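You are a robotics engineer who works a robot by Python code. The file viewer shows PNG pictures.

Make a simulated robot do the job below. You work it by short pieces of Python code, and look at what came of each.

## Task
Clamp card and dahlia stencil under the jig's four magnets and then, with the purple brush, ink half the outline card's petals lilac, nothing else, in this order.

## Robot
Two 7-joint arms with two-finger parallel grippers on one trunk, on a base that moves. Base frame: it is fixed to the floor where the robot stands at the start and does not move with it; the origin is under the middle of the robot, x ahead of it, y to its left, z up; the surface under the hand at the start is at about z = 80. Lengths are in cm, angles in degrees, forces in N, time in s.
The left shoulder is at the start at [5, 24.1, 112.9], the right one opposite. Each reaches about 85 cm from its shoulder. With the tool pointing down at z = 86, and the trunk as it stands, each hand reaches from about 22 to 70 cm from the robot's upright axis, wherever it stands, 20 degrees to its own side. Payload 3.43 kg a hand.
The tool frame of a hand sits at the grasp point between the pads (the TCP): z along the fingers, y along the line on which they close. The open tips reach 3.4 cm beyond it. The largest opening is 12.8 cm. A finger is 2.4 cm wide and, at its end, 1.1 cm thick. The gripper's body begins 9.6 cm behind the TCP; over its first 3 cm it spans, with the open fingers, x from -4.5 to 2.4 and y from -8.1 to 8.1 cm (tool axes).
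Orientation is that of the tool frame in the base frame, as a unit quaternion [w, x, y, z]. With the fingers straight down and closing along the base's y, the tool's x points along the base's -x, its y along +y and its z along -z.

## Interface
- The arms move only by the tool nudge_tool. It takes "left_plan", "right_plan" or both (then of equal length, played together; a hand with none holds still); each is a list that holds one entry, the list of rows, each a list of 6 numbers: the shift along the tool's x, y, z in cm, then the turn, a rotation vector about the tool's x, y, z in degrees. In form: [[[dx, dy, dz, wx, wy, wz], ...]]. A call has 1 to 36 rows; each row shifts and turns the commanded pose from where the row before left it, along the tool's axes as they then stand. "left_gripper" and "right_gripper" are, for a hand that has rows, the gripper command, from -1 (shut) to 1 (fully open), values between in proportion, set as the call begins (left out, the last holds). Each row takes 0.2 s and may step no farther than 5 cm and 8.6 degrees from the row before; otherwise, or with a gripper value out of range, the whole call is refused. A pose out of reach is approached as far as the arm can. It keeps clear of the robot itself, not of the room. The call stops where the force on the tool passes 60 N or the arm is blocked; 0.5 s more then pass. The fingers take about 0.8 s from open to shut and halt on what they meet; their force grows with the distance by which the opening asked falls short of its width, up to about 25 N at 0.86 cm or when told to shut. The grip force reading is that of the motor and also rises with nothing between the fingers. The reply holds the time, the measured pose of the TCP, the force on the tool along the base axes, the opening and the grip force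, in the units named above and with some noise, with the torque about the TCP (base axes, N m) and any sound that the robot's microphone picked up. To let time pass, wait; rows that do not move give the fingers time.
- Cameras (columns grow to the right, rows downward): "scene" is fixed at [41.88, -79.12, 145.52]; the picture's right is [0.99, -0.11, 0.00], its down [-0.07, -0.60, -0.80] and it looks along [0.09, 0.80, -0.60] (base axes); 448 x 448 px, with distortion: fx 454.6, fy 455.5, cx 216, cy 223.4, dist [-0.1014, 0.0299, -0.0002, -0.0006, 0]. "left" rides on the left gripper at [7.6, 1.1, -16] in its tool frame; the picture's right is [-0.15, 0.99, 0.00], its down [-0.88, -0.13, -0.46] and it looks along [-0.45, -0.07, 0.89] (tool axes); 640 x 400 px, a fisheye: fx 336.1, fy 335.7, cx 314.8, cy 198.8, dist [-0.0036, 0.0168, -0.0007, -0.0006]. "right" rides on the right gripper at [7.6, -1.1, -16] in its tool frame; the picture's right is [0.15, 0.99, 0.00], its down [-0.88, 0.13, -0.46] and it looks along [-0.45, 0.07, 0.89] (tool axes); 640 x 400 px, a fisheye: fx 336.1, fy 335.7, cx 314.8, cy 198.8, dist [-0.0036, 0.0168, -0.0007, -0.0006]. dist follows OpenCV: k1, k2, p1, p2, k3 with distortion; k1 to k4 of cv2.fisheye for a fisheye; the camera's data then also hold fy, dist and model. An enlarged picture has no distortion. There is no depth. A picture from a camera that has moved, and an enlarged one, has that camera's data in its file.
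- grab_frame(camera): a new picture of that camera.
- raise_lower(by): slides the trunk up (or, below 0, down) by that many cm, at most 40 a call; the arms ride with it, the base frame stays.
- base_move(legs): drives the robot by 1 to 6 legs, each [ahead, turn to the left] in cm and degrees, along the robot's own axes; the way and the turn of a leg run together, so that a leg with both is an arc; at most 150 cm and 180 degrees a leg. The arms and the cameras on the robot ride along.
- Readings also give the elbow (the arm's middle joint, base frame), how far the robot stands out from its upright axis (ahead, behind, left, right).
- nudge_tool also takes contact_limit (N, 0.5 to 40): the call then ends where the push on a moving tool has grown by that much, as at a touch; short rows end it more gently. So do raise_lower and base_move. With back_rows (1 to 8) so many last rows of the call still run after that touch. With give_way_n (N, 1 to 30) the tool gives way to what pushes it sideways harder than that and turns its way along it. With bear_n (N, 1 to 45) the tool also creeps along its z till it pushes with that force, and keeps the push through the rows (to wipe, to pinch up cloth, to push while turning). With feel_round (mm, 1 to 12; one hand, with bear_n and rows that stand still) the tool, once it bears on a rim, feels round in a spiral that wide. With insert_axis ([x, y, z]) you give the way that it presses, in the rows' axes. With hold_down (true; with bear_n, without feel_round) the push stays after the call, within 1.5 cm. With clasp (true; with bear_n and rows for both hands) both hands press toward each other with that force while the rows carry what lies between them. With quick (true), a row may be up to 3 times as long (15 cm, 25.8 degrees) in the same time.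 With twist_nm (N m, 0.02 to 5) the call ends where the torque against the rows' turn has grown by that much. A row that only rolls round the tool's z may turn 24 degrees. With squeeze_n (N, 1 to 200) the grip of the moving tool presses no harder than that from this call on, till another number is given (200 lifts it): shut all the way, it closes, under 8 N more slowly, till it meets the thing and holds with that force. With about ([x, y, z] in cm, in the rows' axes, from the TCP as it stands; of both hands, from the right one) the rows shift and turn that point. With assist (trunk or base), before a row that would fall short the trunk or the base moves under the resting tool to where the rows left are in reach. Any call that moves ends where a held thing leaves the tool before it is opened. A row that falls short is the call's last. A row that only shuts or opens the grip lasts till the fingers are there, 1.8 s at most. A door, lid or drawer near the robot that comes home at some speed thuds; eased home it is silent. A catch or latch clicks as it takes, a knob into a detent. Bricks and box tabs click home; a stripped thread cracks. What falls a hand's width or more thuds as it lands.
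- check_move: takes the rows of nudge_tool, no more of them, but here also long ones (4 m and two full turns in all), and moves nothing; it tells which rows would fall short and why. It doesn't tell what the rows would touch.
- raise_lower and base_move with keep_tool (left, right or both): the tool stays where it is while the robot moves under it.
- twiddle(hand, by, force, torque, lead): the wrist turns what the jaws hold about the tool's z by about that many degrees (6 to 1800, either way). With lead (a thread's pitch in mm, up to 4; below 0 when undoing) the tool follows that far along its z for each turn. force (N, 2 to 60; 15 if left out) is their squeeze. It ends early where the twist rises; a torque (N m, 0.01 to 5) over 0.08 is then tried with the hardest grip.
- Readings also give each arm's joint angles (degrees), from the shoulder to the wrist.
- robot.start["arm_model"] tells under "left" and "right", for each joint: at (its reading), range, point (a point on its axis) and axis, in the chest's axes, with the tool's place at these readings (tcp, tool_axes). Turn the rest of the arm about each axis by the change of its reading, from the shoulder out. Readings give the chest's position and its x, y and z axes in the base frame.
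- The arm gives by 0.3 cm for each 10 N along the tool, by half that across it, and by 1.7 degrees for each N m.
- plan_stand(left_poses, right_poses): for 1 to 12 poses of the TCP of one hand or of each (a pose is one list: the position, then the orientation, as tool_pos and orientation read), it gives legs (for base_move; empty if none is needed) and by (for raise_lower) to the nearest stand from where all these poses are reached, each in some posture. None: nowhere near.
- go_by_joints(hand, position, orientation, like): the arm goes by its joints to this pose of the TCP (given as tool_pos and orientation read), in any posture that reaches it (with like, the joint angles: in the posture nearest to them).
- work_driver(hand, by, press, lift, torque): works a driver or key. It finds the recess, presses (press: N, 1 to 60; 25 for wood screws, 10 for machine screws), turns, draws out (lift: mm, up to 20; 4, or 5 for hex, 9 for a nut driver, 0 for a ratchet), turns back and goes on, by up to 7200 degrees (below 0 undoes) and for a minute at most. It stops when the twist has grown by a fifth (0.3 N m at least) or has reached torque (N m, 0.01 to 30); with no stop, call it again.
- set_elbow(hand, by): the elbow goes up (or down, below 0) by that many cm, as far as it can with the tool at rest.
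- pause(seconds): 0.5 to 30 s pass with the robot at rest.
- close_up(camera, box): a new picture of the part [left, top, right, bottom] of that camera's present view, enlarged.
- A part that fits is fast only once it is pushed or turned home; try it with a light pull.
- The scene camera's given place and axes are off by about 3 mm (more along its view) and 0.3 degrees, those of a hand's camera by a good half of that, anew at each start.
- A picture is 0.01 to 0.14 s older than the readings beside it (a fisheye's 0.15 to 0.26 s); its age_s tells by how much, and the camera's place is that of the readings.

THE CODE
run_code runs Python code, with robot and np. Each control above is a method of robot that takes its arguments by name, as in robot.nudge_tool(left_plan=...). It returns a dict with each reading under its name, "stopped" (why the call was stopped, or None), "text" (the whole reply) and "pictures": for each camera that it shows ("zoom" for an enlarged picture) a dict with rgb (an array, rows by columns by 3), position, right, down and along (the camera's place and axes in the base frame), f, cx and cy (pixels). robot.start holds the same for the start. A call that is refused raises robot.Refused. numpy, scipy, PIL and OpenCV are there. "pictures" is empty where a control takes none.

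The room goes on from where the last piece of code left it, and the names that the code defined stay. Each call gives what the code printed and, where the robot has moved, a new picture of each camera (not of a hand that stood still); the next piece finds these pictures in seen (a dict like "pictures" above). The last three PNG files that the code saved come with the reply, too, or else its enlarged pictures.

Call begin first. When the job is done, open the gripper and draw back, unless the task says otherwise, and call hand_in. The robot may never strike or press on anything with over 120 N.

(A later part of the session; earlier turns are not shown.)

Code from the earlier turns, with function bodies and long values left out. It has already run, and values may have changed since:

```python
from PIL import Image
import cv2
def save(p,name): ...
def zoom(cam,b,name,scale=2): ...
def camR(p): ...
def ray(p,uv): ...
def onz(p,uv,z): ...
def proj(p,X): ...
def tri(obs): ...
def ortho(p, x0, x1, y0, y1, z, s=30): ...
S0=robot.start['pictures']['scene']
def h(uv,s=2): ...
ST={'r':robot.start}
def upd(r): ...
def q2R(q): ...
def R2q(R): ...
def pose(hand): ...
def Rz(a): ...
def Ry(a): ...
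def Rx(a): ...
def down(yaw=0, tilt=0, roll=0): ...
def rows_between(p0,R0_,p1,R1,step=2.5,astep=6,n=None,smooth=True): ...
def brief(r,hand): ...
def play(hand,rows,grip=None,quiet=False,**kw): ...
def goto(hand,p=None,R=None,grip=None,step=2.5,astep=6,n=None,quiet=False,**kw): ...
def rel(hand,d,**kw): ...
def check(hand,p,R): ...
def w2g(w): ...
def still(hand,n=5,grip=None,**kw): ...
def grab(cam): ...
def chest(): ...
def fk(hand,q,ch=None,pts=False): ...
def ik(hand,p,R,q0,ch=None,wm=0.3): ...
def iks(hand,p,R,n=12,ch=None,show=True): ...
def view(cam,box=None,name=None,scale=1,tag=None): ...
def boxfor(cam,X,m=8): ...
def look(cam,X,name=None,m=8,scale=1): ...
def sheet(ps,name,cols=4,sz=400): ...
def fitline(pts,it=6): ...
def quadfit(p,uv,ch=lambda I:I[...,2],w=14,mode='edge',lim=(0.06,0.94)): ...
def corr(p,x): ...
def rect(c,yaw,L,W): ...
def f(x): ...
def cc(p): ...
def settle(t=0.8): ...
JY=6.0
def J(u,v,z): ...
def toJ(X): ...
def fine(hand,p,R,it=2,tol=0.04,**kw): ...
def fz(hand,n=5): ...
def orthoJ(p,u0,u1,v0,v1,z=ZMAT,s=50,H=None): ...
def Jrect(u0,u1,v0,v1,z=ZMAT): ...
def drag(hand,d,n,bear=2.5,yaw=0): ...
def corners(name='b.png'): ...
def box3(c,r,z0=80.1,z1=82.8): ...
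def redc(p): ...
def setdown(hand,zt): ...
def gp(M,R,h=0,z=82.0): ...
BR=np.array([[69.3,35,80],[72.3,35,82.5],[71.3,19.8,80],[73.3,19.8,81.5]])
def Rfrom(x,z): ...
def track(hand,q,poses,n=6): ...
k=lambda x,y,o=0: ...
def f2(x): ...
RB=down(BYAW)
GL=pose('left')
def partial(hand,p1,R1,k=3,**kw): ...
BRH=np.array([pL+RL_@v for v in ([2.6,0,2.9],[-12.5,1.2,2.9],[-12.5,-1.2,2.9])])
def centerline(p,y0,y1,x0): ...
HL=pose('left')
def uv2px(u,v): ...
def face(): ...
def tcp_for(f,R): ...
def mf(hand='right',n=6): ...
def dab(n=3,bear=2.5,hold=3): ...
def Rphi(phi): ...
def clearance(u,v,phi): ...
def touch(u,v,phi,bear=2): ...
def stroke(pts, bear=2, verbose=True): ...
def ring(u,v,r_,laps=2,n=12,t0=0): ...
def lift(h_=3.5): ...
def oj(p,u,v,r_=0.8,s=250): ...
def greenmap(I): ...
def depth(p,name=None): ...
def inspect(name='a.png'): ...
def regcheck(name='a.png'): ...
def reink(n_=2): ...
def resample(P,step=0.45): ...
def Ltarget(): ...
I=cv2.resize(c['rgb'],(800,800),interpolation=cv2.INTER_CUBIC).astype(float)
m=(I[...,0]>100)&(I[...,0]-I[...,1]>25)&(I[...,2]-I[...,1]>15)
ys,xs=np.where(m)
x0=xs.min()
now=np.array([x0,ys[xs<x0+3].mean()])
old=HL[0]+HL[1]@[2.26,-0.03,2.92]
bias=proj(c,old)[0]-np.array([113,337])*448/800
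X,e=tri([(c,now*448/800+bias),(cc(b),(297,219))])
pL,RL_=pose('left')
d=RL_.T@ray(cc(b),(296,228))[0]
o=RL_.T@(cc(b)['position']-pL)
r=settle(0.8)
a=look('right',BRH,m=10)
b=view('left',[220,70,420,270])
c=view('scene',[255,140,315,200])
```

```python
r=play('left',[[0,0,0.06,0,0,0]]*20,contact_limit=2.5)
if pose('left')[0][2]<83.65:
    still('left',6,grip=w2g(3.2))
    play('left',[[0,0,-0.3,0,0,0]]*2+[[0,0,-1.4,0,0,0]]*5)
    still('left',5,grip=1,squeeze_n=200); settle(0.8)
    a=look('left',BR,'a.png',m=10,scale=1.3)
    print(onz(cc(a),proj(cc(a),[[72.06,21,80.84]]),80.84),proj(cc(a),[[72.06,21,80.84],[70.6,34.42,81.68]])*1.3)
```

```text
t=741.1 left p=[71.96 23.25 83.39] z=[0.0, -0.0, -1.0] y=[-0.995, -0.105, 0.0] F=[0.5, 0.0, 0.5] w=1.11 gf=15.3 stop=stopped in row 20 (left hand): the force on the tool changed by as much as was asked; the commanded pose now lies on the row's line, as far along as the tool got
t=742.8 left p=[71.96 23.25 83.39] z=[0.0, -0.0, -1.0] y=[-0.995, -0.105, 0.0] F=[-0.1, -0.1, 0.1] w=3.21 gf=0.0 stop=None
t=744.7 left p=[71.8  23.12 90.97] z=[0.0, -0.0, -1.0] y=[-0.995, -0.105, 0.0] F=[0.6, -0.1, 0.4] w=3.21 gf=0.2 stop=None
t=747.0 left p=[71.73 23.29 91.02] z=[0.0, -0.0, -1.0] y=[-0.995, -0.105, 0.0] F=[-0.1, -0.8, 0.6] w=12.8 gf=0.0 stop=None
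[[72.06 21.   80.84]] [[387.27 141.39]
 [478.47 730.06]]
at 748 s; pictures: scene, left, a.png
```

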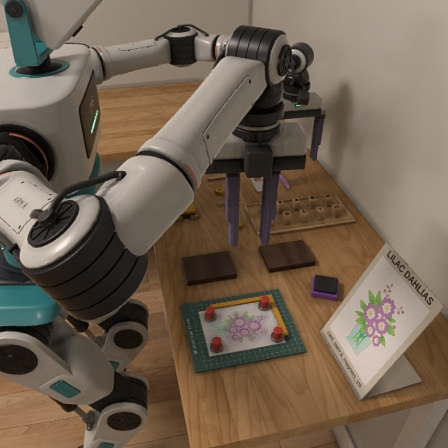

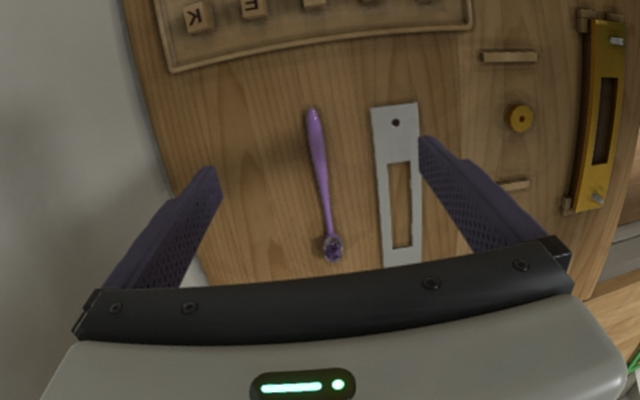

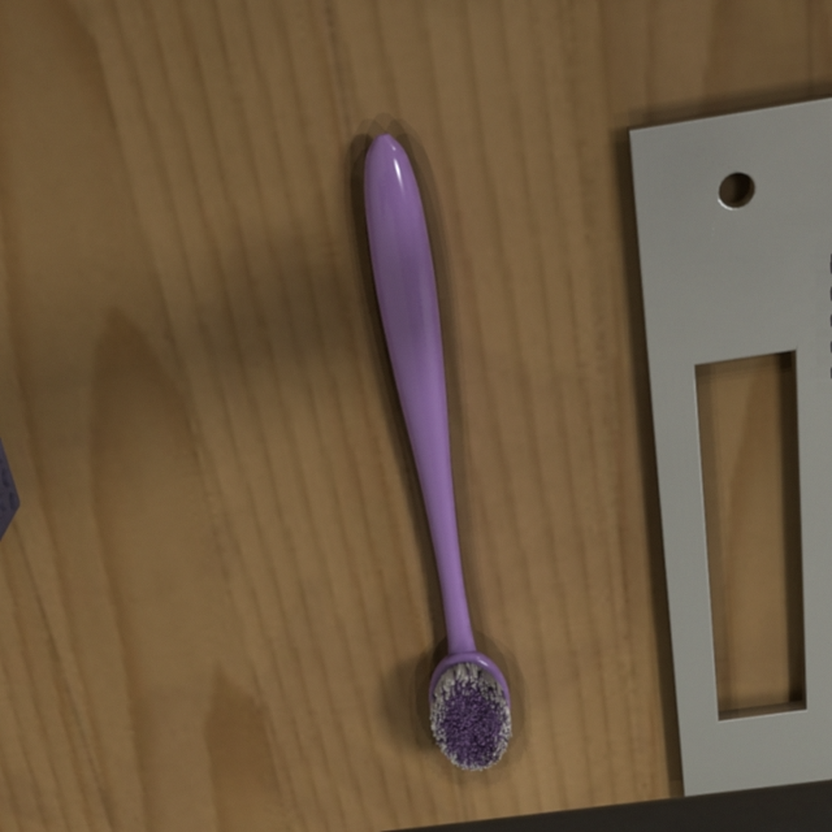

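```python
rel('left',[-3,0,10],step=2.5)
goto('left',[52,27,108],down(20),astep=7)
goto('right',J(-4.5,-5.4,100),down(JY),grip=1,astep=7)
goto('right',J(-4.5,-5.4,91),down(JY)); settle()
z=look('right',Jrect(-14.5,1,-11.2,1),m=10)
Image.fromarray(np.clip(orthoJ(z,-15.5,2,-12,2,z=80.55,s=65)*1.25,0,255).astype(np.uint8)).save('a.png')
goto('right',[50,-26,108],down(0))
r=upd(robot.base_move(legs=[[-12,0]])); print(r['stopped'],r['robot x, y, heading'],r['left_tool_pos'],r['right_tool_pos'],r['left_gripper_width'],r['right_gripper_width'])
settle(1.5)
Sf=view('scene')
A=cv2.resize(np.asarray(S0['rgb'])[120:448,140:448],None,fx=2.6,fy=2.6,interpolation=cv2.INTER_CUBIC);B=cv2.resize(np.asarray(Sf['rgb'])[120:448,140:448],None,fx=2.6,fy=2.6,interpolation=cv2.INTER_CUBIC)
Image.fromarray(np.hstack([A,B]).astype(np.uint8)).save('b.png')
z=view('scene',[190,285,295,380],'c.png',2)
```

```text
t=749.6 left p=[ 68.67  23.23 101.01] z=[0.003, -0.003, -1.0] y=[-0.995, -0.105, -0.003] F=[0.5, 0.3, -0.6] w=12.8 gf=0.0 stop=None
t=752.5 left p=[ 52.2   27.   108.16] z=[-0.006, -0.001, -1.0] y=[-0.339, 0.941, 0.001] F=[0.8, 0.2, 0.8] w=12.8 gf=0.0 stop=None
t=756.0 right p=[ 54.66 -24.46  99.94] z=[0.0, 0.0, -1.0] y=[-0.108, 0.994, 0.0] F=[-0.5, -0.4, 0.9] w=12.76 gf=0.0 stop=None
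t=757.5 right p=[ 54.48 -24.53  90.95] z=[-0.002, -0.002, -1.0] y=[-0.106, 0.994, -0.002] F=[0.7, -0.5, -0.7] w=12.76 gf=0.1 stop=None
t=760.8 right p=[ 50.   -26.05 107.94] z=[0.004, 0.002, -1.0] y=[-0.0, 1.0, 0.002] F=[0.0, -0.3, -0.1] w=12.76 gf=0.1 stop=None
None [0.82, -0.07, -0.2] [40.39, 27.01, 108.19] [38.08, -26.07, 107.97] 12.8 12.76
at 764 s; pictures: scene, right, left, a.png, b.png, c.png
```

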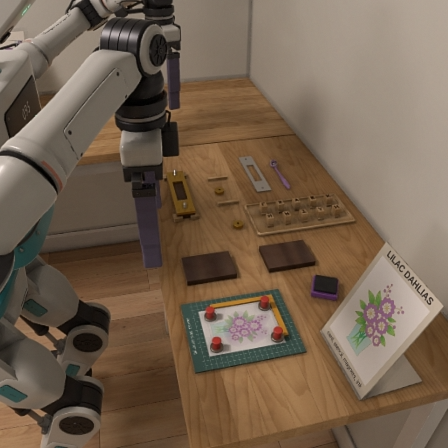

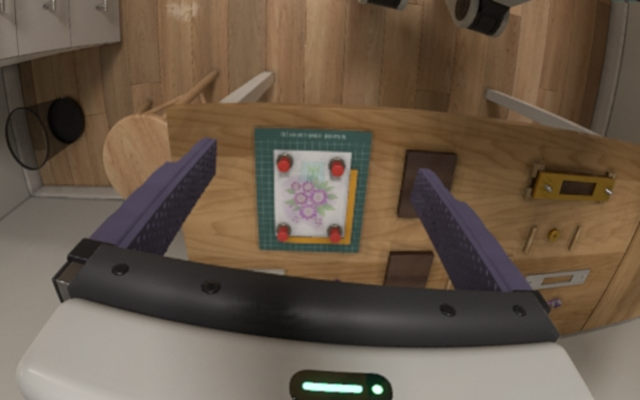

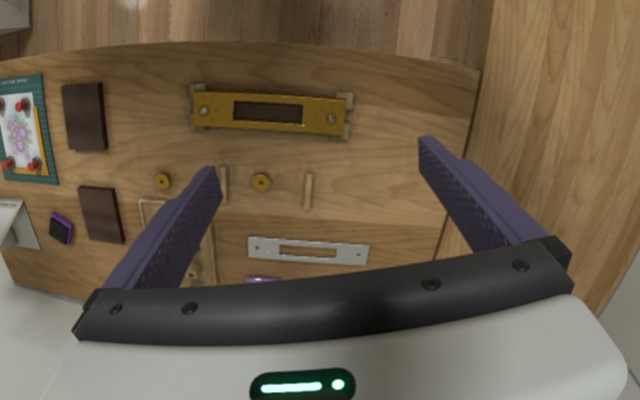

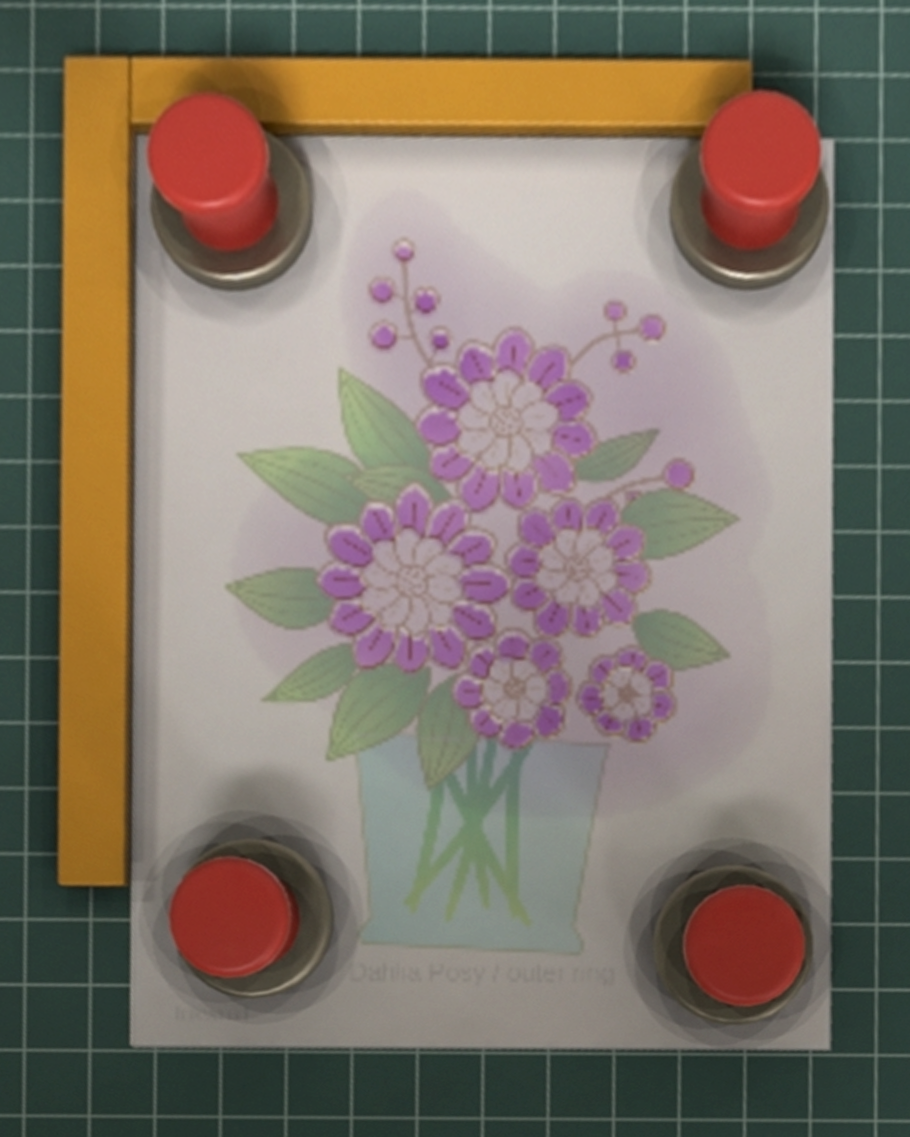

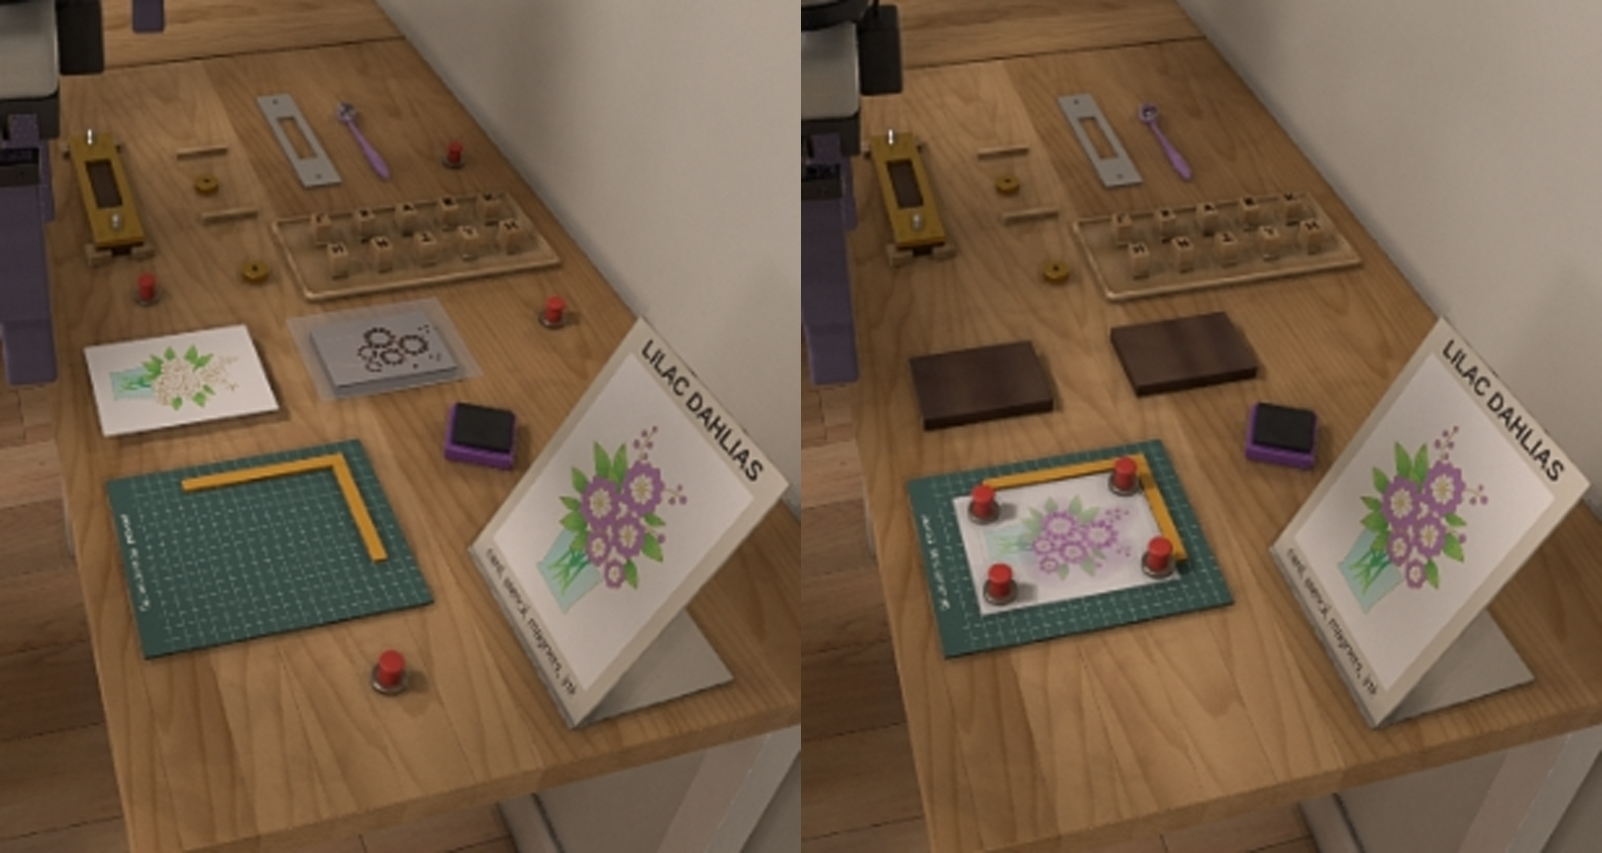

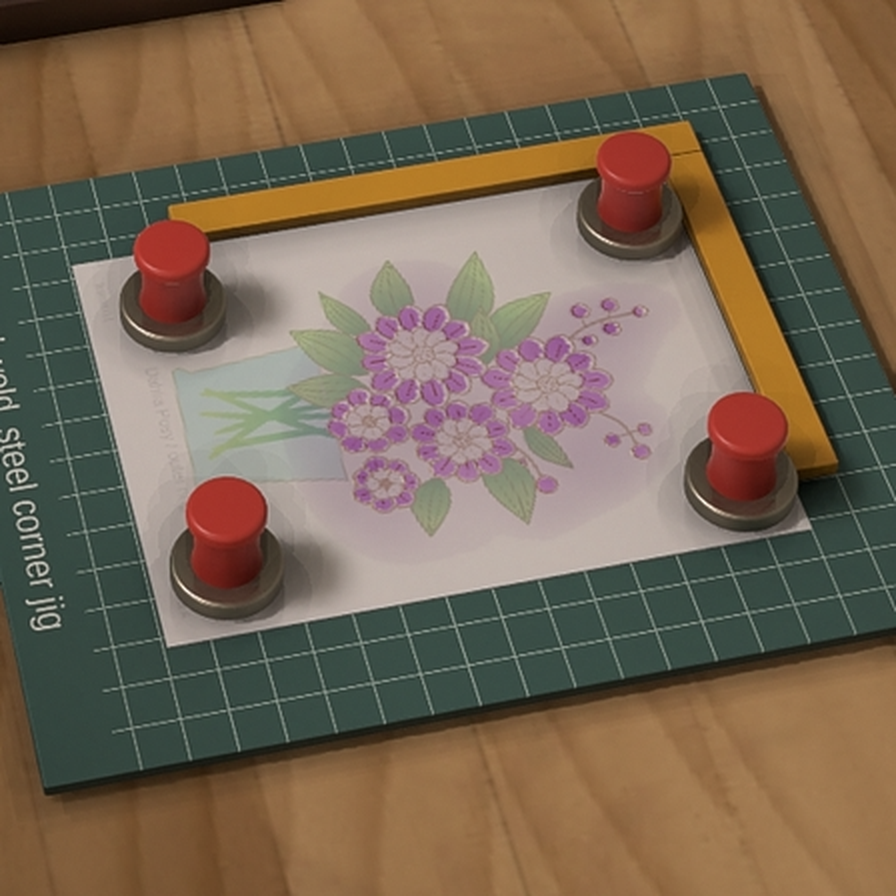

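Request:
hand_in()

```text
Handed in.
```

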